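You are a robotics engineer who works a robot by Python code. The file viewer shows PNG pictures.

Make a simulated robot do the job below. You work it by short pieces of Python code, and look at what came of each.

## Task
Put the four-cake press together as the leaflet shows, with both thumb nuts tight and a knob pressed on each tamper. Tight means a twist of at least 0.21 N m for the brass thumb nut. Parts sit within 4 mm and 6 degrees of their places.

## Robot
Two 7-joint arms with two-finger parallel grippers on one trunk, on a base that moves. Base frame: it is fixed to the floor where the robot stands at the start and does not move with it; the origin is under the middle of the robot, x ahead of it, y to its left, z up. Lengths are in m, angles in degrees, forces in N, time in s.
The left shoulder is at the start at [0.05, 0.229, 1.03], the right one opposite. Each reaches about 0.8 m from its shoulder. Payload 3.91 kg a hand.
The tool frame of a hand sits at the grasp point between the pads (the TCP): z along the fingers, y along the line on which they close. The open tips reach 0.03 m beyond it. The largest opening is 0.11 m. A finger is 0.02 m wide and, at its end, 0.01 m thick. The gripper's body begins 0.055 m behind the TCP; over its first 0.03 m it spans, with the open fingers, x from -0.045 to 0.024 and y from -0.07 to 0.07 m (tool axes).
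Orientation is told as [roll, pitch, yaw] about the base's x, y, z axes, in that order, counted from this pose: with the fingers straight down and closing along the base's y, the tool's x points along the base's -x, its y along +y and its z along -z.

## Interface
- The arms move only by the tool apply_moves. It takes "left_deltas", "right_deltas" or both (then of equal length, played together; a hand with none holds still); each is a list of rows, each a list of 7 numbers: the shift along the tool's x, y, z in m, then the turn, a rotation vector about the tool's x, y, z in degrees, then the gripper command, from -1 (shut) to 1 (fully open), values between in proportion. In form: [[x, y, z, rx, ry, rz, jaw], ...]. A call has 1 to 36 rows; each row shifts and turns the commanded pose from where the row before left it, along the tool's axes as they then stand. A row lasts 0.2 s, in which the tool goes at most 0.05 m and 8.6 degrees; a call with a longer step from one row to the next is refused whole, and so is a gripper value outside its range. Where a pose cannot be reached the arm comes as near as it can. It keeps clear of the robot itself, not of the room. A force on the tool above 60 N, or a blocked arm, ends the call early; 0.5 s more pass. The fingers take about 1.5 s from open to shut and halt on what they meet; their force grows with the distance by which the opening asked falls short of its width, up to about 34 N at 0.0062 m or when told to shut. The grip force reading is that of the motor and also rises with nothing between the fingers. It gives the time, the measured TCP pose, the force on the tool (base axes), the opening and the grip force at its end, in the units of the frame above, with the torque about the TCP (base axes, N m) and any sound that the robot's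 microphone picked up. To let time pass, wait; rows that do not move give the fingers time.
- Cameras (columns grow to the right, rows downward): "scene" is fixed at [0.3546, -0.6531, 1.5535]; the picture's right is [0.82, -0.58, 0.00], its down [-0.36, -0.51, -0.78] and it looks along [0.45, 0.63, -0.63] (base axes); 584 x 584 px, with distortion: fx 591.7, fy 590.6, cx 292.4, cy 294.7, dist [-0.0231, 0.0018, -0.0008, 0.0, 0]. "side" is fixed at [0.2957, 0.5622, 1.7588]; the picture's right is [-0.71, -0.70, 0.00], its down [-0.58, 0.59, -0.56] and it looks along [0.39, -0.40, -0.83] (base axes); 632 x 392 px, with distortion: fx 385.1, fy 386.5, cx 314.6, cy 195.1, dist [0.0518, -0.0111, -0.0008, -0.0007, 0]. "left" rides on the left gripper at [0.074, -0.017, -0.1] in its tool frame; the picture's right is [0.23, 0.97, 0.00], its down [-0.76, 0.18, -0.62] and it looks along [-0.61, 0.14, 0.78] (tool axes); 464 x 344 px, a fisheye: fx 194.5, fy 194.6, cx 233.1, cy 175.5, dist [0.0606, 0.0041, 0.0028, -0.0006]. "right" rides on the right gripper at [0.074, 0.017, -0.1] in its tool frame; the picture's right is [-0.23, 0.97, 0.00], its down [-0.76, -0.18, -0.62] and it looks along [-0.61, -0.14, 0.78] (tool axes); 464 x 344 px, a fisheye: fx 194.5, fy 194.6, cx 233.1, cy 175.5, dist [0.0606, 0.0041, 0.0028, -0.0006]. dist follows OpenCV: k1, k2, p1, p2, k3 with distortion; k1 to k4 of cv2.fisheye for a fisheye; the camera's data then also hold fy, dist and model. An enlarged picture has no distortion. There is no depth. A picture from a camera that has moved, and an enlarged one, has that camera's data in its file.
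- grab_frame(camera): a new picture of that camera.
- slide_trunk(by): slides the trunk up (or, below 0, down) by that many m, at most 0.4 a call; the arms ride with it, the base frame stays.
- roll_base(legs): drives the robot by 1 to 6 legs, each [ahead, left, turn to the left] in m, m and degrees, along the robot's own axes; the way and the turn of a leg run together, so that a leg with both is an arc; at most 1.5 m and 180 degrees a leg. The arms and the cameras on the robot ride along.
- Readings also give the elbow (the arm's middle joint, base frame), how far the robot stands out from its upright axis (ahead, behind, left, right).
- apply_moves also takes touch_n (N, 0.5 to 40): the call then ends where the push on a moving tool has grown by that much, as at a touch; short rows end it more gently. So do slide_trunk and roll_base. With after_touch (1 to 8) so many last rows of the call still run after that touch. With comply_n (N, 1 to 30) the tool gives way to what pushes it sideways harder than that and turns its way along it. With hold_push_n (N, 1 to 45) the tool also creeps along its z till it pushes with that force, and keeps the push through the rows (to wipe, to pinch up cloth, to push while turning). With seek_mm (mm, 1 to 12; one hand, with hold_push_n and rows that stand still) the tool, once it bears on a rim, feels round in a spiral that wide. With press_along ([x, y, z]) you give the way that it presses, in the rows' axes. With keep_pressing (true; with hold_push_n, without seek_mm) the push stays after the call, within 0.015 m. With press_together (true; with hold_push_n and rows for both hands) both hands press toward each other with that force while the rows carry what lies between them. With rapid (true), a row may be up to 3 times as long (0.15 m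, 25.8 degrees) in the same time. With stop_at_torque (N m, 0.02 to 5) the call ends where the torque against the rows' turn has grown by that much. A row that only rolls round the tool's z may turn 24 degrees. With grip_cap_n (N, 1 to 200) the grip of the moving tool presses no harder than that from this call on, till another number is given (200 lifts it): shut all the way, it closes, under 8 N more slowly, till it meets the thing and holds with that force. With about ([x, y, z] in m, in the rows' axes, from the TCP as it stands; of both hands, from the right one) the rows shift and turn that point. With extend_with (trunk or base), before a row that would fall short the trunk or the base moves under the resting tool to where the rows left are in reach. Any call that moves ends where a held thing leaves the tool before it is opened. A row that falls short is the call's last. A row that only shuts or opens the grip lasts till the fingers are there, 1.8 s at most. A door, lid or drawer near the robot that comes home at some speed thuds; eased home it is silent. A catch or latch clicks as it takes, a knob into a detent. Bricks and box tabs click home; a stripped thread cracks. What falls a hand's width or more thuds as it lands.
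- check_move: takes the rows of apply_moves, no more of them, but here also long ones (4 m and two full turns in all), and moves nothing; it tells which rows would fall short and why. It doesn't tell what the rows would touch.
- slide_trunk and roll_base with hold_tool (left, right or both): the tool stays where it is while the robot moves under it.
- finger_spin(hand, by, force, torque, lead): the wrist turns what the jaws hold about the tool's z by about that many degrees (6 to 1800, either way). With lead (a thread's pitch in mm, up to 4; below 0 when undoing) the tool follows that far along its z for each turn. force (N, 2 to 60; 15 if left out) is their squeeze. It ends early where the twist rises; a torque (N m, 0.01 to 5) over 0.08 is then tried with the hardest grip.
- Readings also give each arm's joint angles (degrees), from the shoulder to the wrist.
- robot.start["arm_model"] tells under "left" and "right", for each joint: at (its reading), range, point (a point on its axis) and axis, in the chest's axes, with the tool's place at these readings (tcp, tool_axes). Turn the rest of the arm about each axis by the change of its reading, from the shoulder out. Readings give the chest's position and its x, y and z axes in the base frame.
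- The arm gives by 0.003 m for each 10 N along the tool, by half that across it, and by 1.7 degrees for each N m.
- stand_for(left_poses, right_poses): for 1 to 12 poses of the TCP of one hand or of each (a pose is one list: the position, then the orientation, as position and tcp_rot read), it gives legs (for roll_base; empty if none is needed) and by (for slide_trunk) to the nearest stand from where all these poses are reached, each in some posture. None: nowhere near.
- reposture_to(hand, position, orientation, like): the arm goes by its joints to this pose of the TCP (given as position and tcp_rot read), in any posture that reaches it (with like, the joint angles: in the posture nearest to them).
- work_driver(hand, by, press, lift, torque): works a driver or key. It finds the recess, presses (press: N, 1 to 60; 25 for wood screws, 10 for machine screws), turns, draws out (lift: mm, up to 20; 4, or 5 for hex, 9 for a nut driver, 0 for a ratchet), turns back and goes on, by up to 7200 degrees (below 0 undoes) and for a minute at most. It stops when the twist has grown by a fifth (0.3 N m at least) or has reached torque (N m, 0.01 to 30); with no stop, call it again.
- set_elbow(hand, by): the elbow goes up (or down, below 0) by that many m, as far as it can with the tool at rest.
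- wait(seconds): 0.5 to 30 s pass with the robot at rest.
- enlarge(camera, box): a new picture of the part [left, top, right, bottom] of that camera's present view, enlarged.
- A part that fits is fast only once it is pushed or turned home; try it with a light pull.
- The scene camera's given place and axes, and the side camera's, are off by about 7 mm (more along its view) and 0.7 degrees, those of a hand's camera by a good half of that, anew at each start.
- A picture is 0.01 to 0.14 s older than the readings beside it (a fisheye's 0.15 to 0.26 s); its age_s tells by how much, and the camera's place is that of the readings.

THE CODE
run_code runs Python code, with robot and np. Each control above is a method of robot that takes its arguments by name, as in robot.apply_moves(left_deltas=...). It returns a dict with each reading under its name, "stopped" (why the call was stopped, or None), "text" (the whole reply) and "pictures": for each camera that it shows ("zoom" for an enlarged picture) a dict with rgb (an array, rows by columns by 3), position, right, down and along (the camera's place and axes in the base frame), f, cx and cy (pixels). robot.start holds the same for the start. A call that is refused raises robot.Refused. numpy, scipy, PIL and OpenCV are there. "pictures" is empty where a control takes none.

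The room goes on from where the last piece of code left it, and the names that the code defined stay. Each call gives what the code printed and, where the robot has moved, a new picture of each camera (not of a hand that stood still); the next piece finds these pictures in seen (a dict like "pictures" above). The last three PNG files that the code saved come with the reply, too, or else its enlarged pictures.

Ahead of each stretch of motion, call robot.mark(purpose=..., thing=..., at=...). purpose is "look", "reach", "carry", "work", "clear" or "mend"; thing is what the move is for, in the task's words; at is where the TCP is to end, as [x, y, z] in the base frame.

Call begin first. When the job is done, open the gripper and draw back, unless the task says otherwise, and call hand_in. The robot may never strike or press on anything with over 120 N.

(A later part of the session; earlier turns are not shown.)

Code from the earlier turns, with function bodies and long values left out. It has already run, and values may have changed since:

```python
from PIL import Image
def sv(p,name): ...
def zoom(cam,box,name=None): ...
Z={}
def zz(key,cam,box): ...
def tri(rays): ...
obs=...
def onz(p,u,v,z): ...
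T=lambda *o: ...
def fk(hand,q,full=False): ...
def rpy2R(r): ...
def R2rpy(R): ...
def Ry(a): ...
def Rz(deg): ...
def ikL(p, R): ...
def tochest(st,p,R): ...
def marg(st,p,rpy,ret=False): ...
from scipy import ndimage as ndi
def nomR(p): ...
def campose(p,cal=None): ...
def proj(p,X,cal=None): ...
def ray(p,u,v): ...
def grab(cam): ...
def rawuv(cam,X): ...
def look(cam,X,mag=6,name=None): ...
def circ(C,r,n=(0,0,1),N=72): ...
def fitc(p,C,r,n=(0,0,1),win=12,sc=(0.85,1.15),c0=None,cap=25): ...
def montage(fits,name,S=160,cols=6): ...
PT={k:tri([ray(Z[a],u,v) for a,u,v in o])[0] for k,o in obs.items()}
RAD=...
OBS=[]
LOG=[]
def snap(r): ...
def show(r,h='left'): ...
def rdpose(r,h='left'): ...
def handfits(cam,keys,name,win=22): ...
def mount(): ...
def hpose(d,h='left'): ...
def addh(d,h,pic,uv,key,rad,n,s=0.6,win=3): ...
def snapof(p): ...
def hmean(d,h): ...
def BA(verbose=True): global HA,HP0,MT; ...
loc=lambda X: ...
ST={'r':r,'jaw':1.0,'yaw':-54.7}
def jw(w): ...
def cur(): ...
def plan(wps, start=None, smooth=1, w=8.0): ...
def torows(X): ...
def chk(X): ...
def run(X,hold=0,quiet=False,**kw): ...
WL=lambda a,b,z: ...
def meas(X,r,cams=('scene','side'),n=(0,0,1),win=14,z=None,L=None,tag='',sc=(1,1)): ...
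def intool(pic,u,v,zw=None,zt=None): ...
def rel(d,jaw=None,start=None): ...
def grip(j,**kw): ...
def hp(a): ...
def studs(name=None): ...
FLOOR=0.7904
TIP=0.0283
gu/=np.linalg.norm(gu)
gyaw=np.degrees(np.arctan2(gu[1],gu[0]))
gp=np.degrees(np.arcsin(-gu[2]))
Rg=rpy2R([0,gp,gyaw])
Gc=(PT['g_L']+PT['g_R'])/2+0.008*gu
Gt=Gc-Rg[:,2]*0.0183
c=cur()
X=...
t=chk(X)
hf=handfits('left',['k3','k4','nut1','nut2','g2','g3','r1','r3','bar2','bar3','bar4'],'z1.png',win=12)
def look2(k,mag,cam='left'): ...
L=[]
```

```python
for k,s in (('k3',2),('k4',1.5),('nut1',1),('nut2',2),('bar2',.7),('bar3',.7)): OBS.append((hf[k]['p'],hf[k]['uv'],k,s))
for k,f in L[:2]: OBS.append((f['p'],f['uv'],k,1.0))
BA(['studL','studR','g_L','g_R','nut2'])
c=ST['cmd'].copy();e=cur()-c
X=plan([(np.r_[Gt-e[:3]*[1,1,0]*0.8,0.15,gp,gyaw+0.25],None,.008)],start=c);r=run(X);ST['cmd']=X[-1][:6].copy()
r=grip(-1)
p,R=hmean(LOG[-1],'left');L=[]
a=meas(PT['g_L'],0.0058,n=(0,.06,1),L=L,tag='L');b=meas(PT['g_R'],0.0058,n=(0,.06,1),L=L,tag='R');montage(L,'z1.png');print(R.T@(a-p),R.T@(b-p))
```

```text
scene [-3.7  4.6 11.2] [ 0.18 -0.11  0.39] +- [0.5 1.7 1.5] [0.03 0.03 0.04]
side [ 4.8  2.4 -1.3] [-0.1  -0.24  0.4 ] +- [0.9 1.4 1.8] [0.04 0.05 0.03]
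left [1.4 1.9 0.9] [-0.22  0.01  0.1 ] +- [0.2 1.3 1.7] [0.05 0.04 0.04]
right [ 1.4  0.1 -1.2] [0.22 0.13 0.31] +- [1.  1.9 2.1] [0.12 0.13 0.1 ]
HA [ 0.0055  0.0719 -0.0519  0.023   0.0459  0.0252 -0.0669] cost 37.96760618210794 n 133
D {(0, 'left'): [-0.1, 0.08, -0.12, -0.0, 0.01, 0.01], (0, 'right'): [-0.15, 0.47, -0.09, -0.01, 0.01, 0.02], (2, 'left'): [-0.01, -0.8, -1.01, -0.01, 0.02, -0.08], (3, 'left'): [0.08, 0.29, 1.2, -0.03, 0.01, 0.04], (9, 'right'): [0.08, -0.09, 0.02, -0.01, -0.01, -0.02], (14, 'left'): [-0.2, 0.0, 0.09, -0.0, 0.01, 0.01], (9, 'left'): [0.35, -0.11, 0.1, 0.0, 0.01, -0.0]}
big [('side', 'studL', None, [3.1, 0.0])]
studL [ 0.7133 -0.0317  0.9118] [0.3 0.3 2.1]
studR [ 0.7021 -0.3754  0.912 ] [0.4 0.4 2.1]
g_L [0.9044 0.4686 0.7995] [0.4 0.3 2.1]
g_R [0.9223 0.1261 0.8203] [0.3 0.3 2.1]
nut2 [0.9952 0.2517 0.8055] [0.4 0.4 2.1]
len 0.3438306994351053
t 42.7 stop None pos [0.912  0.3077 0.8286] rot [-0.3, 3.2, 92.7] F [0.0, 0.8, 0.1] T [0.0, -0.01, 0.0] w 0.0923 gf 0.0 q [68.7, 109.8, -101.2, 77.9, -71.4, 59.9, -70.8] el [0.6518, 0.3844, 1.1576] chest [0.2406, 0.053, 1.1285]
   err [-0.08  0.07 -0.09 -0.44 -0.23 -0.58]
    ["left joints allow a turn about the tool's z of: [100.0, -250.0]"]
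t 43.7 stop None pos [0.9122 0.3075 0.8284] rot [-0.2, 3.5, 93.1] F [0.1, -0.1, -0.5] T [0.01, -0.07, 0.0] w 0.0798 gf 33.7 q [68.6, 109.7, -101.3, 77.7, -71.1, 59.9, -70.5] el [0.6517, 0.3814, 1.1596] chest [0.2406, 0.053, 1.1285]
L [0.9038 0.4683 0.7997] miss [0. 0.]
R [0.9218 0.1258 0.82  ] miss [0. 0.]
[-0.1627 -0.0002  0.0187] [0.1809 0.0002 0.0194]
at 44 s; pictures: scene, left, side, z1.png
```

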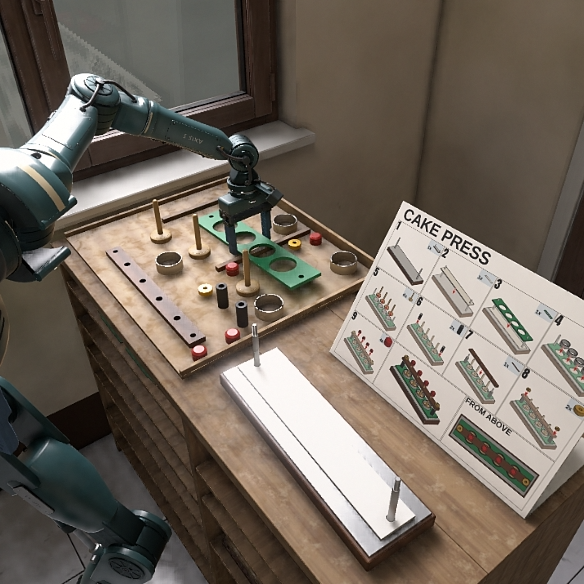

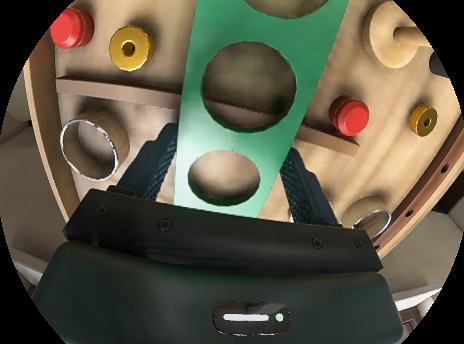

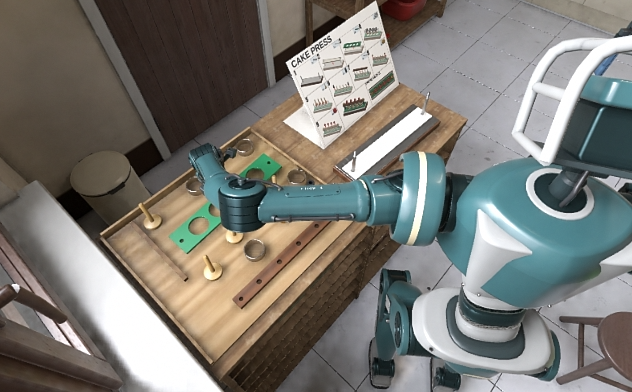

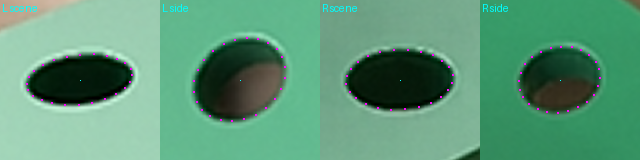

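```python
SL,SR=studs();su=(SL-SR)*[1,1,0];su/=np.linalg.norm(su);sy=np.degrees(np.arctan2(su[1],su[0]));SC=(SL+SR)/2
c=ST['cmd'].copy();tgt=np.r_[(SC+0.0091*su)[:2],0.948,-0.15,0.12,sy+0.25]
X=plan([(c+[0,0,0.02,0,0,0],None,.012),(np.r_[c[0],c[1]-0.005,0.955,0,1,c[5]],None,.035),([0.85,0.13,0.975,0,0,91],None,.045),(np.r_[0.725,-0.13,0.97,0,0,89],None,.04),(tgt,None,.02)],start=c)
t=chk(X)
if 'every row' in t:
    robot.mark(purpose='carry',thing='green plate',at=[tgt[0],tgt[1],0.847]);r=run(X);ST['cmd']=X[-1][:6].copy()
def holes(xR,xL,zt_,rad=0.0058,name='z1.png'):
    p,R=hmean(LOG[-1],'left');L=[]
    hR=meas(p+R@[xR,0,zt_],rad,('scene','side'),win=14,L=L,tag='R')
    X_=p+R@[xL,0,zt_];f=fitc(look('scene',X_),X_,rad,win=14,sc=(1,1));L.append(('L',f));montage(L,name)
    o,d=ray(f['p'],*f['uv']);ts=np.linspace(-.02,.02,801)+np.linalg.norm(X_-o);P=o+ts[:,None]*d;hL=P[np.argmin(abs(np.linalg.norm(P-hR,axis=1)-0.3438))]
    print('dR',np.round((hR-SR)*1000,1),'dL',np.round((hL-SL)*1000,1),'in tool',R.T@(hR-p),R.T@(hL-p));return hR,hL
hR,hL=holes(0.1809,-0.1627,0.019)
```

```text
studs moved mm [ 0.  -0.2  0. ] [ 0.  -0.3  0. ]
21 rows: every row is in reach
t 48.4 stop None pos [ 0.7075 -0.1964  0.9494] rot [-0.3, 0.2, 88.3] F [-0.2, -0.7, -1.5] T [0.0, -0.02, 0.01] w 0.0798 gf 34.1 q [72.1, 47.6, -64.2, 100.5, -100.2, 103.9, 12.0] el [0.759, 0.0942, 1.0702] chest [0.2407, 0.053, 1.1284]
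   err [-1.38 -1.35  1.58 -0.12  0.13 -0.12]
    ["left joints allow a turn about the tool's z of: [180.0, -160.0]"]
R [ 0.7006 -0.3754  0.9317] miss [0.2 0.2]
dR [-1.5 -0.1 19.7] dL [-1.3  0.  18. ] in tool [0.1796 0.0007 0.0187] [-0.1642 -0.0003  0.0191]
at 48 s; pictures: scene, left, side, z1.png
```

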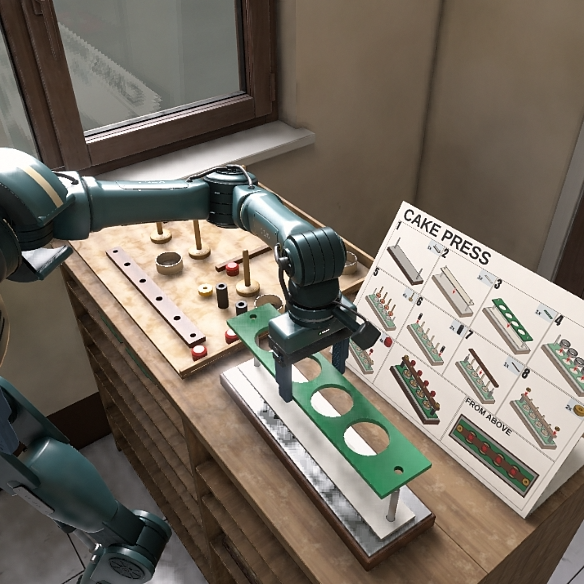

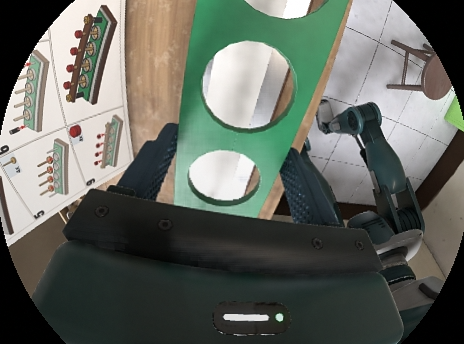

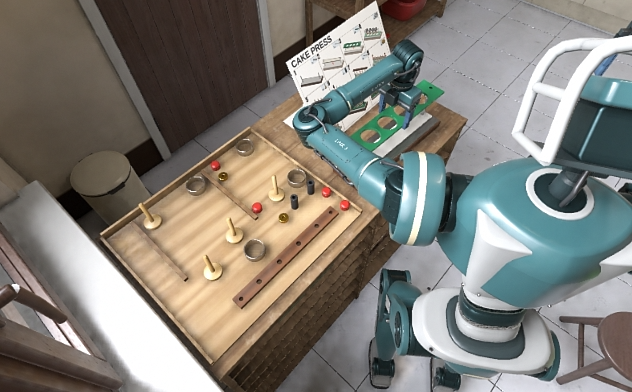

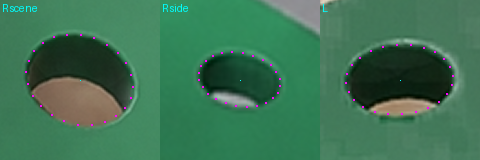

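```python
c=ST['cmd'].copy();c1=c+[0.0015,0.0003,-0.008,0,-0.2,0];c2=c1.copy();c2[2]=0.86;c3=c1.copy();c3[2]=0.840
X=plan([(c1,None,.004),(c2,None,.005),(c3,None,.003)],start=c,smooth=0);r=run(X,touch_n=6)
look('scene',SR+[0,0,-0.07],5,'z2.png');look('scene',SL+[0,-0.02,-0.07],5,'z3.png');
```

```text
t 53.6 stop stopped in row 24 (left hand): the force on the tool changed by as much as was asked; the commanded pose now lies on the row's line, as far along as the tool got pos [ 0.7088 -0.1942  0.8489] rot [-0.4, -0.1, 88.3] F [-1.7, -3.8, -1.9] T [0.01, 0.0, 0.02] w 0.0798 gf 33.9 q [62.6, 47.4, -69.0, 97.9, -108.4, 92.7, 9.8] el [0.7506, 0.1048, 1.0328] chest [0.2406, 0.0526, 1.1284]
   err [-1.37 -0.09  9.28 -0.25 -0.03 -0.09]
    ["left joints allow a turn about the tool's z of: [180.0, -170.0]", "stopped in row 24 (left hand): the force on the tool changed by as much as was asked; the commanded pose now lies on the row's line, as far along as the tool got"]
at 54 s; pictures: scene, left, side, z2.png, z3.png
```

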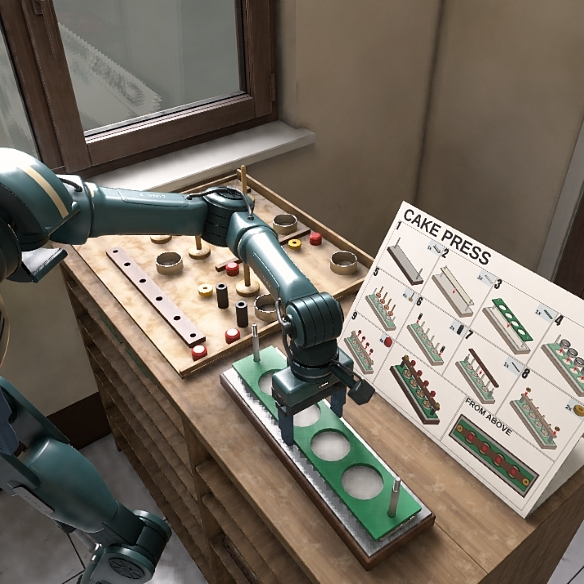

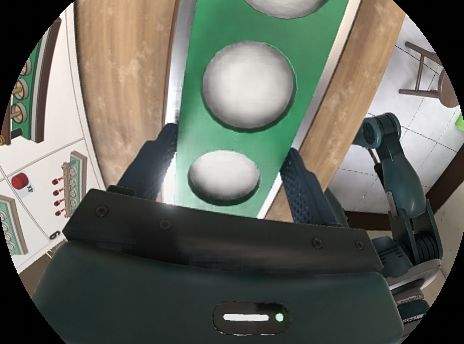

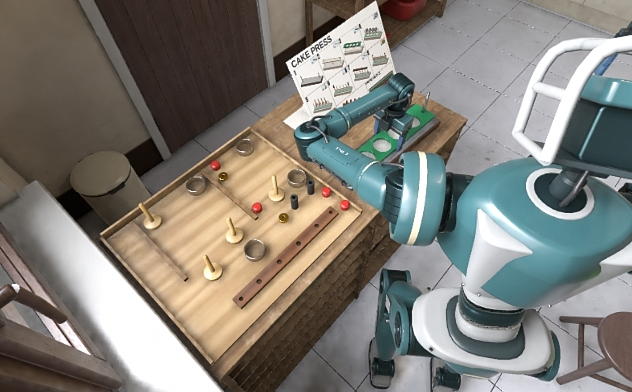

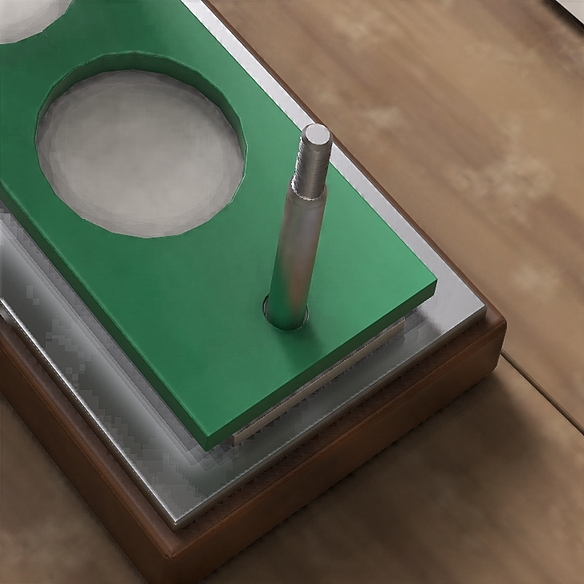

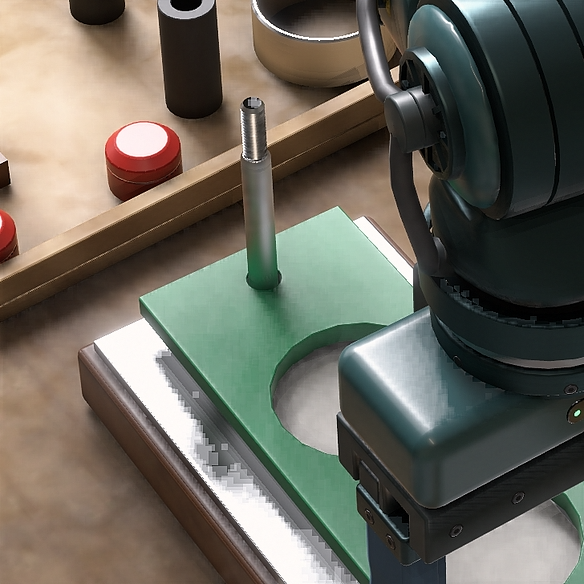

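```python
c=cur();X=plan([(c+[-0.0003,-0.0007,-0.005,0,0,0],None,.0015)],start=c,smooth=0);r=run(X,touch_n=4)
robot.mark(purpose='clear',thing='green plate',at=[0.709,-0.195,0.93])
r=grip(jw(0.090))
Z['q1']=look('scene',PT['r4']+[0,0,-0.01],6,'z1.png');Z['q2']=look('side',[1.03,0.2,0.8],4,'z2.png');Z['q3']=look('scene',PT['r2']+[0,0,-0.01],6,'z3.png')
```

```text
t 55.1 stop stopped in row 4 (left hand): the force on the tool changed by as much as was asked; the commanded pose now lies on the row's line, as far along as the tool got pos [ 0.7073 -0.1949  0.8462] rot [-0.4, 0.0, 88.3] F [-0.2, 0.0, 1.0] T [-0.07, 0.07, 0.03] w 0.0798 gf 33.6 q [62.3, 47.3, -69.0, 97.7, -108.6, 92.3, 9.7] el [0.7478, 0.1032, 1.0281] chest [0.2406, 0.053, 1.1284]
   err [-0.16  0.4   2.16  0.02  0.08 -0.01]
    ["left joints allow a turn about the tool's z of: [180.0, -170.0]", "stopped in row 4 (left hand): the force on the tool changed by as much as was asked; the commanded pose now lies on the row's line, as far along as the tool got"]
t 55.6 stop None pos [ 0.7085 -0.1949  0.8474] rot [-0.4, 0.0, 88.3] F [0.1, -0.5, 1.4] T [-0.01, -0.03, 0.01] w 0.0895 gf 0.2 q [62.3, 47.5, -69.0, 97.8, -108.6, 92.3, 9.6] el [0.7473, 0.1042, 1.0299] chest [0.2406, 0.053, 1.1284]
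at 56 s; pictures: scene, left, side, z1.png, z2.png, z3.png
```

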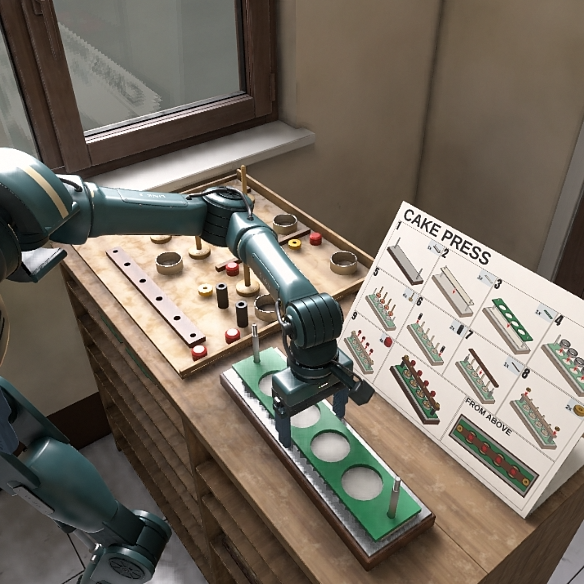

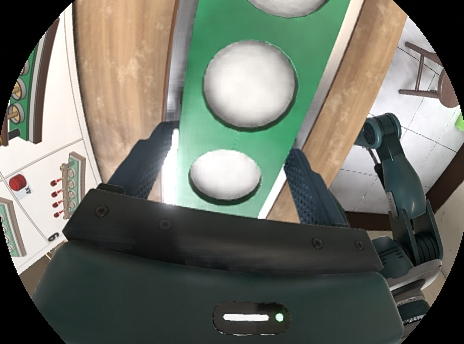

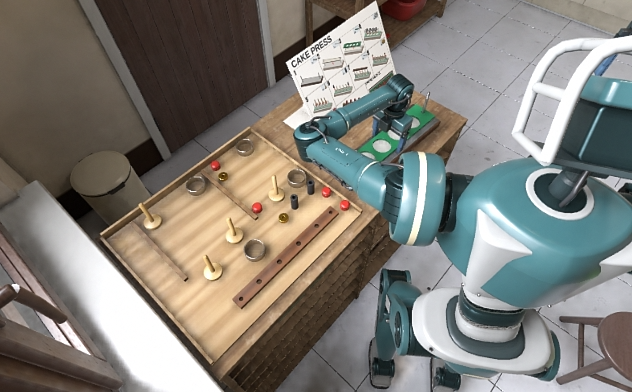

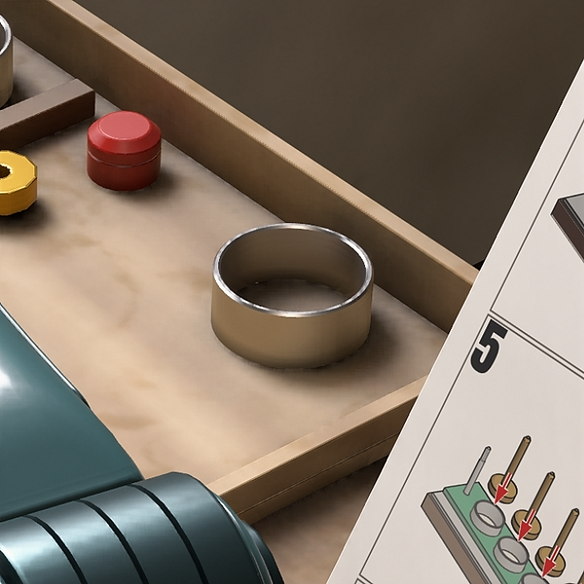

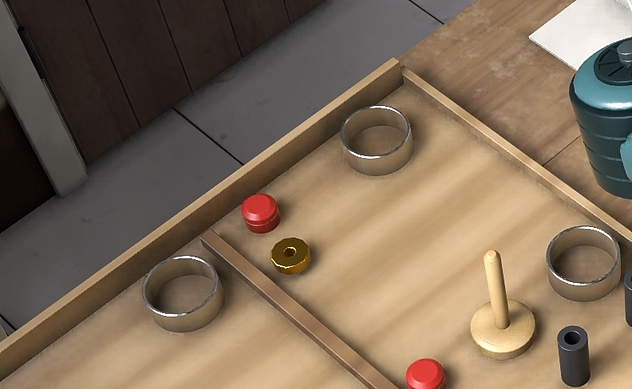

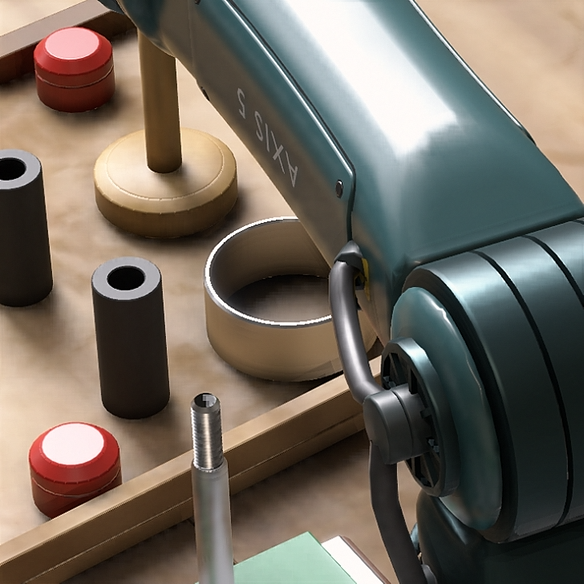

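```python
zr=PT['r4'][2]
print('OD',np.linalg.norm(onz(Z['q1'],213,270,zr)-onz(Z['q1'],374,272,zr)),'ID',np.linalg.norm(onz(Z['q1'],220,270,zr)-onz(Z['q1'],367,272,zr)))
print('far rim',[onz(Z['q1'],u,v,0.8195) for u,v in[(470,283),(25,0)]],[onz(Z['q2'],u,v,0.8195) for u,v in[(402,65),(0,352)]],'floor line',[onz(Z['q1'],u,v,FLOOR) for u,v in[(445,333),(180,160)]])
print('right rim',[onz(Z['q2'],u,v,0.8025) for u,v in[(402,73),(632,236)]],[onz(Z['q3'],u,v,0.8025) for u,v in[(0,548),(350,372)]])
print('divider',[onz(Z['q2'],u,v,0.8025) for u,v in[(200,237),(211,229),(372,388),(398,388)]])
SL,SR=studs();SC=(SL+SR)/2
ZG=0.8464-0.0187
HOLE=[np.r_[(SC+su*s)[:2],ZG] for s in(0.111,0.037,-0.037,-0.111)]
L=[];GH=[]
for i,h in enumerate(HOLE):
    for cam,mag in(('scene',6),('side',6),('left',3)):
        if (cam=='left' and i not in(1,2)) or (cam=='scene' and i<2) or (cam=='side' and i not in(1,3)): continue
        f=fitc(look(cam,h,mag),h,0.0292,win=10,sc=(0.98,1.02));L.append((f'{i}{cam}',f));print(i,cam,np.round((onz(f['p'],*f['uv'],ZG)-h)*1000,1),round(f['r']*2000,1))
montage(L,'z1.png')
```

```text
OD 0.0567930863882213 ID 0.05185074849978975
far rim [array([1.0758, 0.0808, 0.8195]), array([1.0619, 0.326 , 0.8195])] [array([1.0712, 0.0696, 0.8195]), array([1.0656, 0.4596, 0.8195])] floor line [array([1.0772, 0.0923, 0.7904]), array([1.0692, 0.2354, 0.7904])]
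right rim [array([1.0783, 0.0667, 0.8025]), array([0.817 , 0.055 , 0.8025])] [array([0.6893, 0.0544, 0.8025]), array([0.8199, 0.0587, 0.8025])]
divider [array([1.0597, 0.2898, 0.8025]), array([1.0599, 0.279 , 0.8025]), array([0.8559, 0.2858, 0.8025]), array([0.8422, 0.2726, 0.8025])]
studs moved mm [0. 0. 0.] [-0. -0.  0.]
1 side [0.9 0.1 0. ] 58.0
1 left [-0.1  1.9  0. ] 58.7
2 scene [1.1 1.3 0. ] 58.5
2 left [-0.5  1.1  0. ] 58.5
3 scene [1.1 1.2 0. ] 58.4
3 side [ 0.9  0.4 -0. ] 57.9
at 56 s; pictures: z1.png
```

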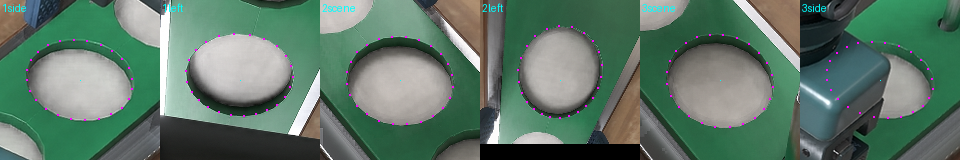

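```python
ST['cmd']=np.r_[0.708,-0.1949,0.8465,-0.41,-0.07,88.2]
def go(wps,purpose=None,thing=None,at=None,smooth=1,gain=0.4,check=True,hold=0,**kw):
    X=plan(wps,start=ST['cmd'],smooth=smooth)
    if check:
        rows=torows(X);t=robot.check_move(left_deltas=rows[:36])['text']
        if 'every row' not in t or len(rows)>36: print(len(rows),'NOT RUN:',t);raise RuntimeError('reach')
    if purpose: robot.mark(purpose=purpose,thing=thing,at=[float(x) for x in (X[-1][:3] if at is None else at[:3])])
    r=run(X,hold=hold,quiet=True,**kw);m=cur()
    if r['stopped'] or 'hold_push_n' in kw:
        s=np.linspace(0,len(X)-1,40*len(X));D=np.array([np.interp(s,np.arange(len(X)),X[:,i]) for i in range(6)]).T
        c=D[np.argmin(np.linalg.norm(D[:,:3]-m[:3],axis=1))]
        if 'hold_push_n' in kw: c=X[-1][:6].copy();c[2]=m[2]
    else: c=X[-1][:6].copy()
    e=m-c;ST['err']=e*(1-gain);ST['cmd']=c+gain*e;show(r);print('   err',np.round(e*[1e3,1e3,1e3,1,1,1],2))
    return r
def P6(p,z,yaw,pitch=0): return np.r_[p[0],p[1],z,0,pitch,yaw]
ZR=FLOOR+0.0135+TIP
g=PT['r2']
r=go([(P6(ST['cmd'],0.95,88.2),jw(0.068),.04),([0.76,-0.07,0.97,0,0,100],None,.045),(P6(g,0.945,120),None,.045),(P6(g,0.86,120),None,.035),(P6(g,ZR,120),None,.014)],'reach','ring')
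```

```text
["left joints allow a turn about the tool's z of: [170.0, -160.0]"]
t 59.2 stop None pos [0.8251 0.1001 0.8312] rot [-0.1, -0.2, 120.0] F [0.0, -0.1, -0.4] T [0.0, -0.02, 0.0] w 0.0677 gf 0.1 q [49.8, 99.3, -74.8, 109.0, -92.4, 65.0, 5.9] el [0.6963, 0.3363, 1.1517] chest [0.2395, 0.0531, 1.1261]
   err [ 0.3  -0.72 -0.81 -0.08 -0.17 -0.04]
at 59 s; pictures: scene, left, side
```

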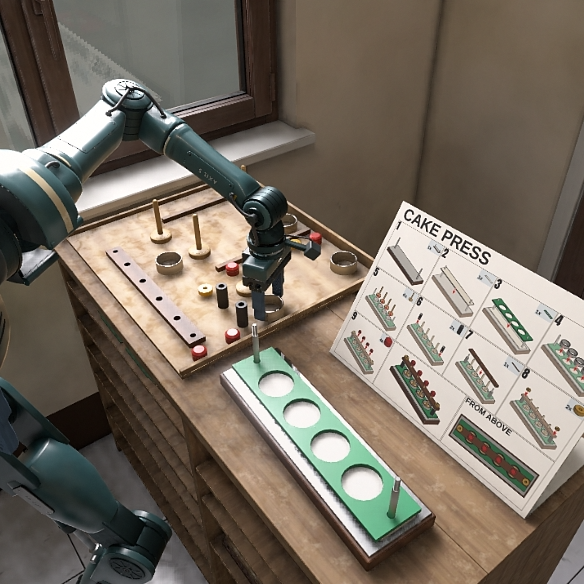

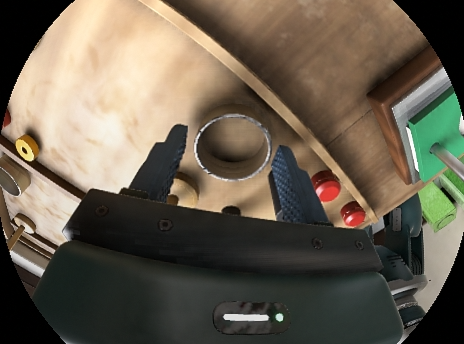

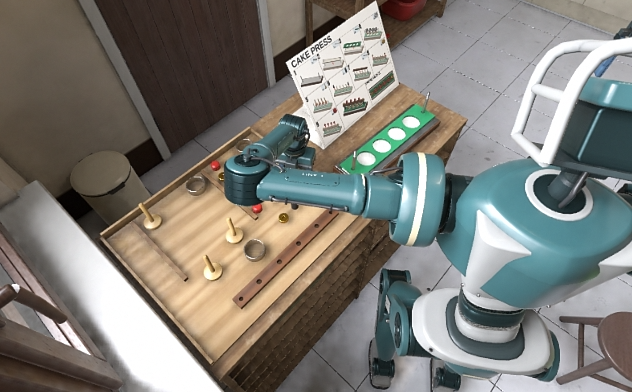

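```python
L=[];GH=[meas(h,0.0292,win=8,L=L,tag=f'h{i}') for i,h in enumerate(HOLE)];print(np.round((np.array(GH)-HOLE)*1000,1))
r=grip(-1)
def ringfit(cam,X,mag,win=10,n=(0,0,1)):
    # ring's top rim: mean of the fits to its outer and inner edges
    p=look(cam,X,mag);img=p['rgb'].astype(float);c=proj(p,X)
    gx=np.dstack([ndi.gaussian_filter(img[...,k],1.0,order=(0,1)) for k in range(3)]);gy=np.dstack([ndi.gaussian_filter(img[...,k],1.0,order=(1,0)) for k in range(3)])
    Gm=np.sqrt(np.minimum(np.sqrt((gx**2+gy**2).mean(2)),25))
    e=np.vstack([proj(p,circ(X,r_,n,120)) for r_ in(0.0279,0.0261)])
    best=np.zeros(2)
    for st,w in((1,win),(0.2,1)):
        g=np.arange(-w,w+1e-6,st);D=np.stack(np.meshgrid(g,g),-1).reshape(-1,1,2)+best;P=e+D
        v=ndi.map_coordinates(Gm,[P[...,1],P[...,0]],order=1).mean(1);best=D[v.argmax(),0]
    return dict(p=p,uv=c+best,el=(e+best)[::2],r=0.027,q=v.max())
def inhand_ring(ztop,L):
    p,R=hpose(LOG[-1]);X=p+R[:,2]*((ztop-p[2])/R[2,2]) ;X=X if 'RX' not in ST else p+R@ST['RX']
    f=ringfit('left',X,3,win=14);L.append(('hand',f));x=onz(f['p'],*f['uv'],ztop);print('ring in tool',R.T@(x-p));return R.T@(x-p)
L=[];RT=inhand_ring(PT['r2'][2],L)
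def place_pose(target,XT,yaw,pitch=0):
    R=rpy2R([0,pitch,yaw]);return np.r_[np.array(target)-R@XT,0,pitch,yaw]
c=ST['cmd'];tg=place_pose(GH[0]+[0,0,0.024+0.008],RT*[1,0,1],sy)
r=go([(P6(c,0.87,c[5]),None,.02),(P6(c,0.95,c[5]),None,.04),([0.765,-0.045,0.975,0,0,97],None,.04),(P6(tg,0.96,sy),None,.035),(tg,None,.022)],'carry','ring',at=tg[:3]-[0,0,0.016])
def ringcheck(i,RT,L):
    p,R=hmean(LOG[-1],'left');X=p+R@RT;fs=[ringfit(c,X,m) for c,m in(('scene',6),('side',6),('left',3))];L+=list(zip(('scene','side','left'),fs))
    print('pred',np.round((X-GH[i])*1000,1),[(f['p']['cam'],np.round((onz(f['p'],*f['uv'],X[2])-GH[i])*1000,1)[:2].tolist(),round(f['q'],2)) for f in fs])
    x,e=tri([ray(f['p'],*f['uv']) for f in fs[:2]]);print('tri',np.round((x-GH[i])*1000,1),np.round(e[0]*1000,1));montage(L,'z1.png',S=230);return X,x,fs
X_,x_,fs=ringcheck(0,RT,L)
```

```text
h0 [ 0.7118 -0.092   0.8286] miss [0.1 0.1]
h1 [ 0.7095 -0.1659  0.8286] miss [0.1 0.1]
h2 [ 0.7071 -0.2397  0.8285] miss [0.1 0.1]
h3 [ 0.7048 -0.3136  0.8285] miss [0. 0.]
[[0.5 0.6 0.9]
 [0.6 0.7 0.9]
 [0.6 0.8 0.8]
 [0.7 0.9 0.8]]
t 60.3 stop None pos [0.8251 0.0997 0.8312] rot [-0.2, -0.2, 119.9] F [0.3, 0.9, 0.9] T [0.02, 0.0, -0.01] w 0.056 gf 33.5 q [49.7, 99.3, -74.7, 109.0, -92.5, 65.0, 6.0] el [0.6963, 0.3363, 1.1517] chest [0.2395, 0.0531, 1.1261]
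ring in tool [-0.0001 -0.0005  0.0174]
    ["left joints allow a turn about the tool's z of: [180.0, -160.0]"]
t 63.7 stop None pos [ 0.7133 -0.0937  0.8777] rot [0.3, -0.2, 87.9] F [-0.5, 0.0, -0.6] T [0.01, 0.0, -0.02] w 0.056 gf 33.5 q [54.6, 66.3, -60.9, 116.4, -103.6, 92.6, 9.0] el [0.7514, 0.2049, 1.0627] chest [0.2403, 0.0527, 1.1327]
   err [ 0.88 -0.93  0.35  0.25 -0.22 -0.21]
pred [ 1.3 -0.9 32.3] [('scene', [1.0, 0.4], np.float64(3.5)), ('side', [0.8, 0.8], np.float64(3.43)), ('left', [0.1, 0.5], np.float64(3.7))]
tri [ 1.   0.6 32. ] 0.1
at 64 s; pictures: scene, left, side, z1.png
```

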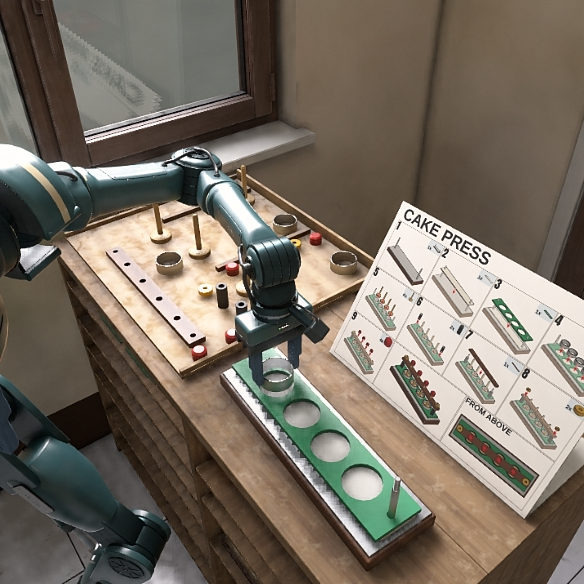

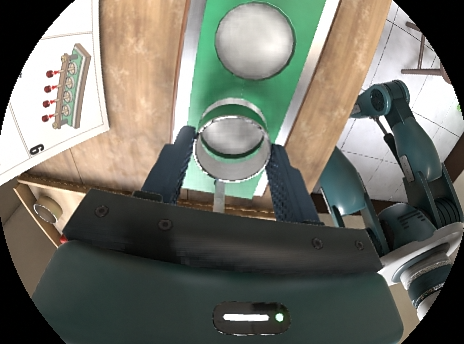

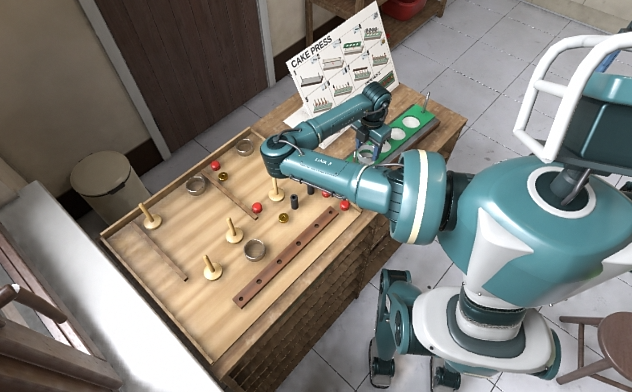

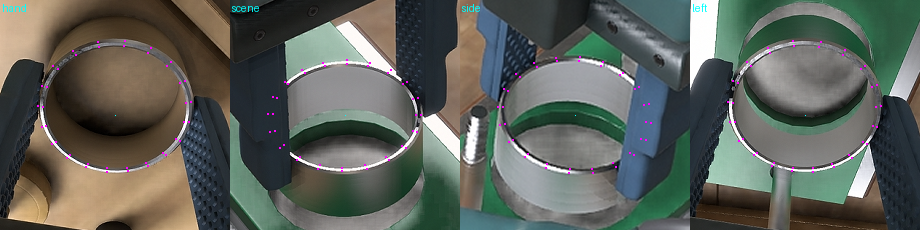

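```python
def lower(dxy,dz,over=0.003,touch=4,v=0.003,dr=(0,0,0),first=0.004):
    c=ST['cmd'].copy();c1=c+[dxy[0],dxy[1],-first,*dr];c2=c1.copy();c2[2]=c[2]-dz-over
    return go([(c1,None,.003),(c2,None,v)],smooth=0,check=False,gain=0.2,touch_n=touch)
z0=cur()[2];r=lower(-(x_-GH[0])[:2],0.016);print('went down',z0-cur()[2])
```

```text
["left joints allow a turn about the tool's z of: [180.0, -160.0]", "stopped in row 5 (left hand): the force on the tool changed by as much as was asked; the commanded pose now lies on the row's line, as far along as the tool got"]
t 65.2 stop stopped in row 5 (left hand): the force on the tool changed by as much as was asked; the commanded pose now lies on the row's line, as far along as the tool got pos [ 0.71   -0.0913  0.869 ] rot [0.3, -0.2, 88.0] F [0.1, 0.0, 0.4] T [-0.02, 0.01, -0.01] w 0.056 gf 34.0 q [53.6, 66.1, -61.4, 116.2, -104.6, 91.5, 9.1] el [0.7513, 0.2055, 1.0579] chest [0.2402, 0.0527, 1.1327]
   err [-0.91  1.99 -0.    0.2  -0.14 -0.1 ]
went down 0.00887893914028115
at 65 s; pictures: scene, left, side
```

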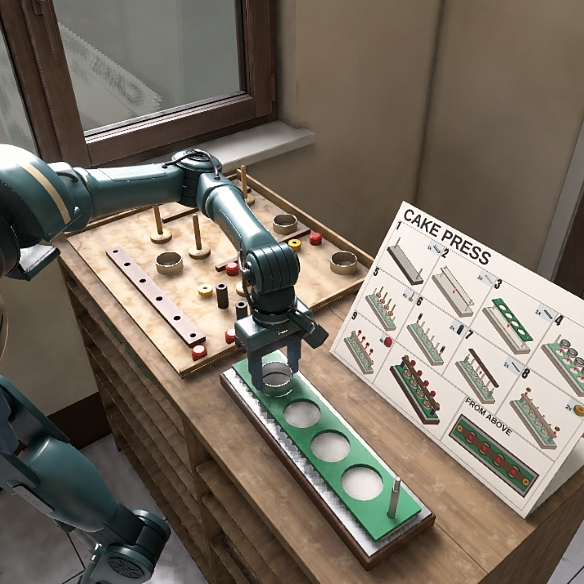

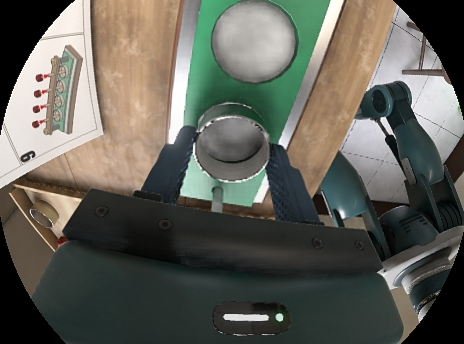

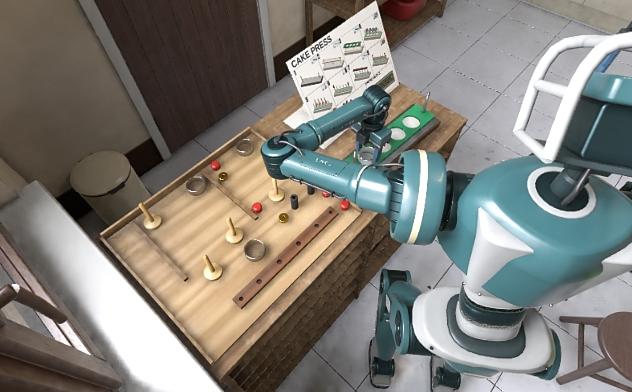

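```python
L=[];X_,x_,fs=ringcheck(0,RT,L)
for d in LOG[-3:]:
    p1,R1=hpose(d);p2,R2=rdpose(d['r']);print(p1,p2,d['r']['chest position'],d['r']['robot x, y, heading'])
for i in range(4):
    q=robot.grab_frame(camera='left')['pictures']['left'];print(q['position'])
```

```text
pred [-1.2  1.1 23.5] [('scene', [-0.6, -0.2], np.float64(3.58)), ('side', [-0.9, 0.9], np.float64(3.5)), ('left', [-1.6, 1.9], np.float64(3.74))]
tri [-0.4  0.3 22.8] 0.1
[0.8266 0.0986 0.8317] [0.8251 0.0997 0.8312] [0.2395, 0.0531, 1.1261] [0.2424, 0.0514, -54.8]
[ 0.7121 -0.0924  0.879 ] [ 0.7133 -0.0937  0.8777] [0.2403, 0.0527, 1.1327] [0.2424, 0.0514, -54.8]
[ 0.7104 -0.0909  0.8699] [ 0.71   -0.0913  0.869 ] [0.2402, 0.0527, 1.1327] [0.2424, 0.0514, -54.8]
[ 0.7261 -0.1653  0.9692]
[ 0.7261 -0.1653  0.9692]
[ 0.7261 -0.1653  0.9692]
[ 0.7261 -0.1653  0.9692]
at 65 s; pictures: z1.png
```

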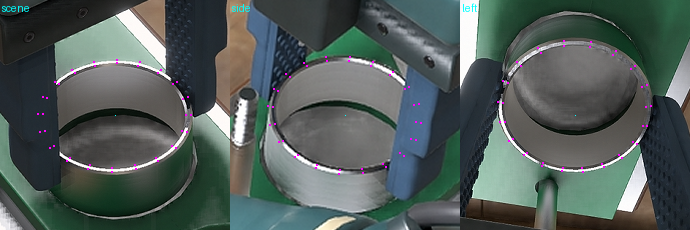

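```python
z0=cur()[2];r=lower((0.0003,-0.0003),0.007,touch=6,v=0.002,first=0.001);print('went down',z0-cur()[2]);L=[];X_,x_,fs=ringcheck(0,RT,L)
```

```text
["left joints allow a turn about the tool's z of: [180.0, -160.0]", "stopped in row 3 (left hand): the force on the tool changed by as much as was asked; the commanded pose now lies on the row's line, as far along as the tool got"]
t 66.3 stop stopped in row 3 (left hand): the force on the tool changed by as much as was asked; the commanded pose now lies on the row's line, as far along as the tool got pos [ 0.7108 -0.0936  0.8695] rot [0.3, -0.2, 88.0] F [0.2, 0.3, 1.0] T [0.03, -0.01, -0.02] w 0.056 gf 33.8 q [53.7, 65.9, -61.4, 116.1, -104.6, 91.6, 9.2] el [0.7507, 0.2047, 1.0567] chest [0.2402, 0.0527, 1.1326]
   err [-0.22 -0.45  0.19  0.15 -0.15 -0.07]
went down -0.00019338793867007542
pred [-0.7 -0.9 23.7] [('scene', [-0.6, -1.0], np.float64(3.62)), ('side', [-0.7, 0.5], np.float64(3.5)), ('left', [-1.4, -0.1], np.float64(3.65))]
tri [-0.2 -0.2 22.7] 0.1
at 66 s; pictures: scene, side, z1.png
```

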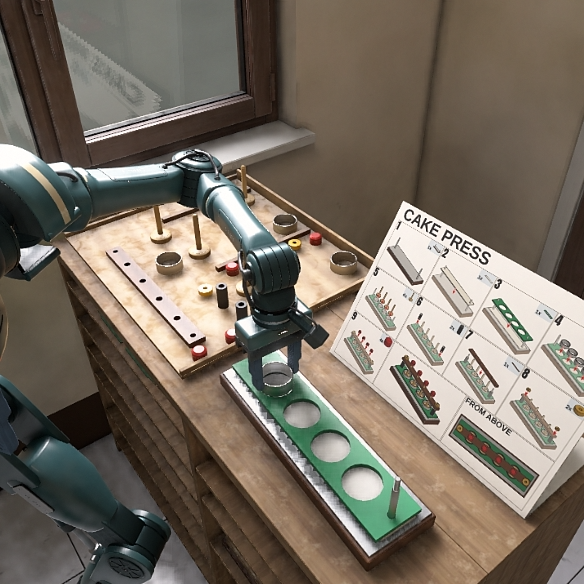

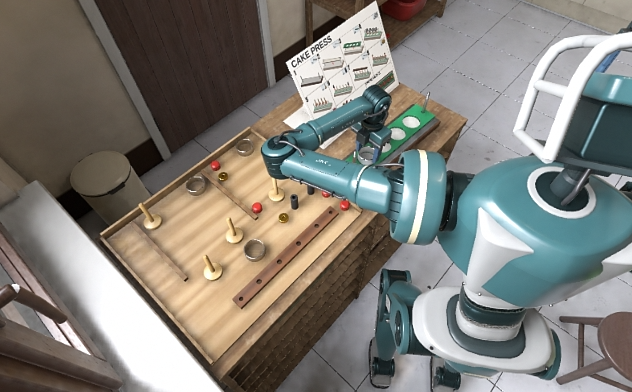

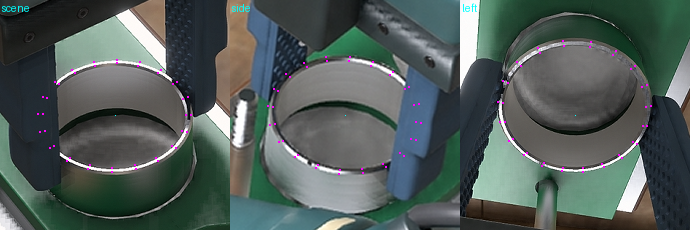

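```python
Z['a']=look('scene',GH[0]+[0,0,0.01],10,'z1.png');Z['b']=look('left',GH[0]+[0,0,0.008],4,'z2.png');Z['c']=look('side',GH[0]+[0,0,0.01],10,'z3.png')
```

```text
at 66 s; pictures: z1.png, z2.png, z3.png
```

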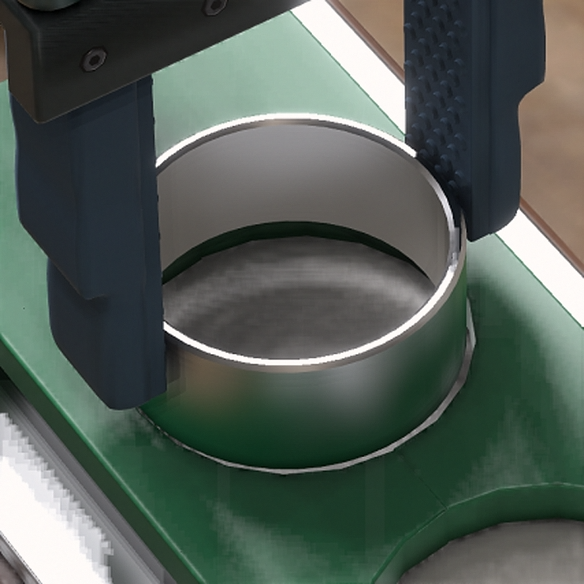

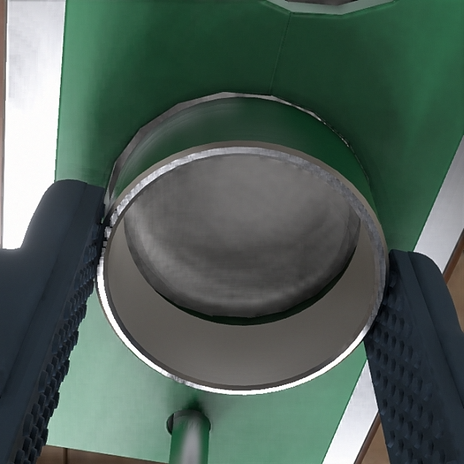

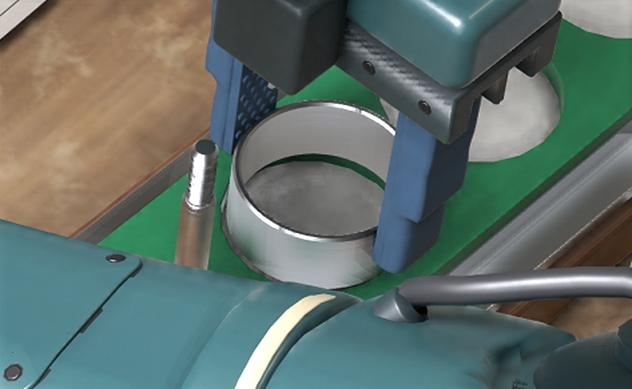

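```python
L=[]
for i in(2,3):
    f=fitc(look('scene',GH[i]),GH[i],0.0292,win=6,sc=(1,1));print(i,np.round((onz(f['p'],*f['uv'],GH[i][2])-GH[i])*1000,1))
x=[onz(Z['b'],u,v,GH[0][2]) for u,v in[(222,93),(178,102),(142,127),(118,160),(268,96),(310,111),(345,141)]]
print(np.round([np.linalg.norm((a-GH[0])[:2])*1000 for a in x],1))
im=Image.fromarray(Z['b']['rgb']).crop((80,70,400,270)).resize((1120,700),Image.LANCZOS);im.save('z1.png')
im=Image.fromarray(Z['a']['rgb']).crop((120,280,500,490)).resize((1140,630),Image.LANCZOS);im.save('z2.png')
```

```text
2 [ 0.1 -0.4  0. ]
3 [ 0.  -0.4  0. ]
[29.  29.4 29.  28.6 29.1 29.5 29.6]
at 66 s; pictures: z1.png, z2.png
```

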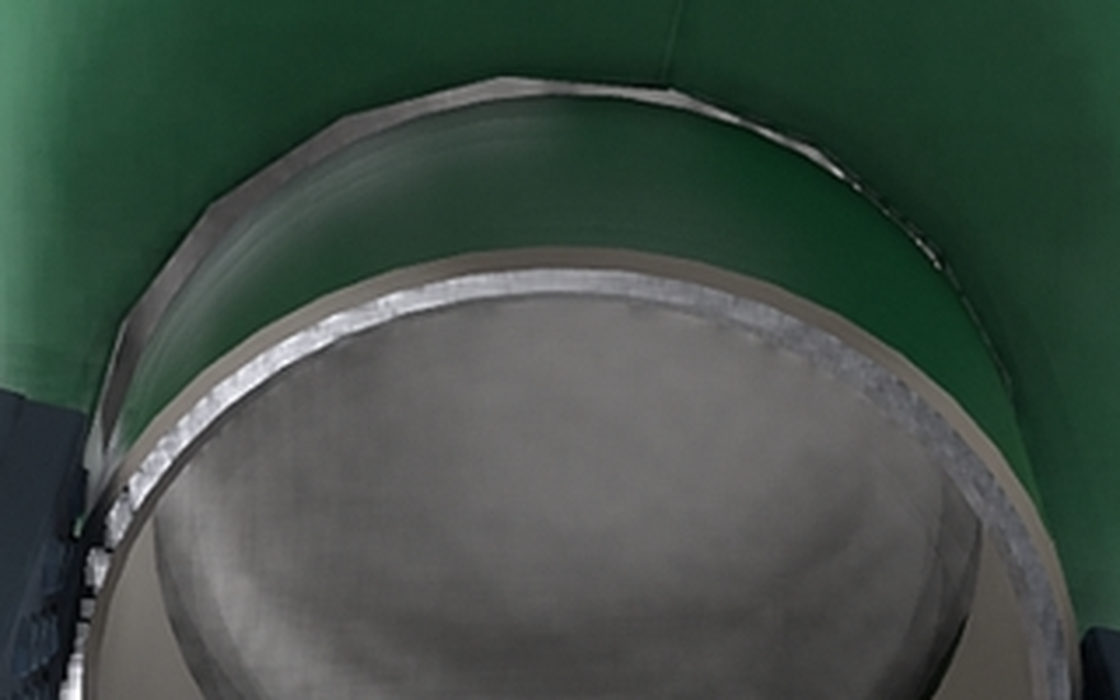

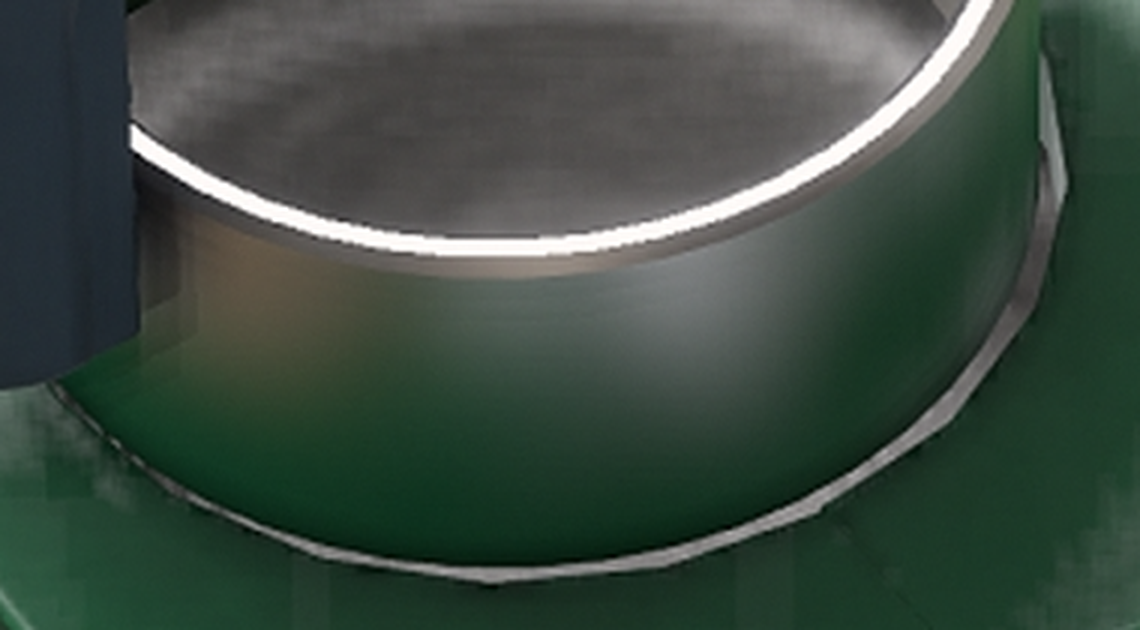

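```python
c=ST['cmd'].copy();z0=cur()[2];c1=c+[0.0009,0,0.0008,0,0,0];c2=c1.copy();c2[2]=c[2]-0.011
r=go([(c1,None,.0007),(c2,None,.002)],smooth=0,check=False,gain=0.2,touch_n=6);print('went down',z0-cur()[2]);L=[];X_,x_,fs=ringcheck(0,RT,L)
```

```text
["left joints allow a turn about the tool's z of: [180.0, -160.0]", "stopped in row 6 (left hand): the force on the tool changed by as much as was asked; the commanded pose now lies on the row's line, as far along as the tool got"]
t 68.1 stop stopped in row 6 (left hand): the force on the tool changed by as much as was asked; the commanded pose now lies on the row's line, as far along as the tool got pos [ 0.7124 -0.0928  0.8673] rot [0.3, -0.2, 88.0] F [0.4, -0.1, -0.9] T [0.03, 0.04, 0.0] w 0.056 gf 33.9 q [53.5, 65.8, -61.5, 115.8, -104.8, 91.5, 9.0] el [0.7514, 0.2045, 1.0543] chest [0.2403, 0.0527, 1.1326]
   err [ 0.06 -0.37 -0.01  0.08 -0.08 -0.07]
went down 0.0022087860055552966
pred [ 0.5 -1.  21.5] [('scene', [-0.4, -0.5], np.float64(2.49)), ('side', [-0.1, 0.4], np.float64(2.88)), ('left', [-0.6, -0.8], np.float64(3.26))]
tri [ 0.1 -0.  20.9] 0.1
at 68 s; pictures: scene, side, z1.png
```

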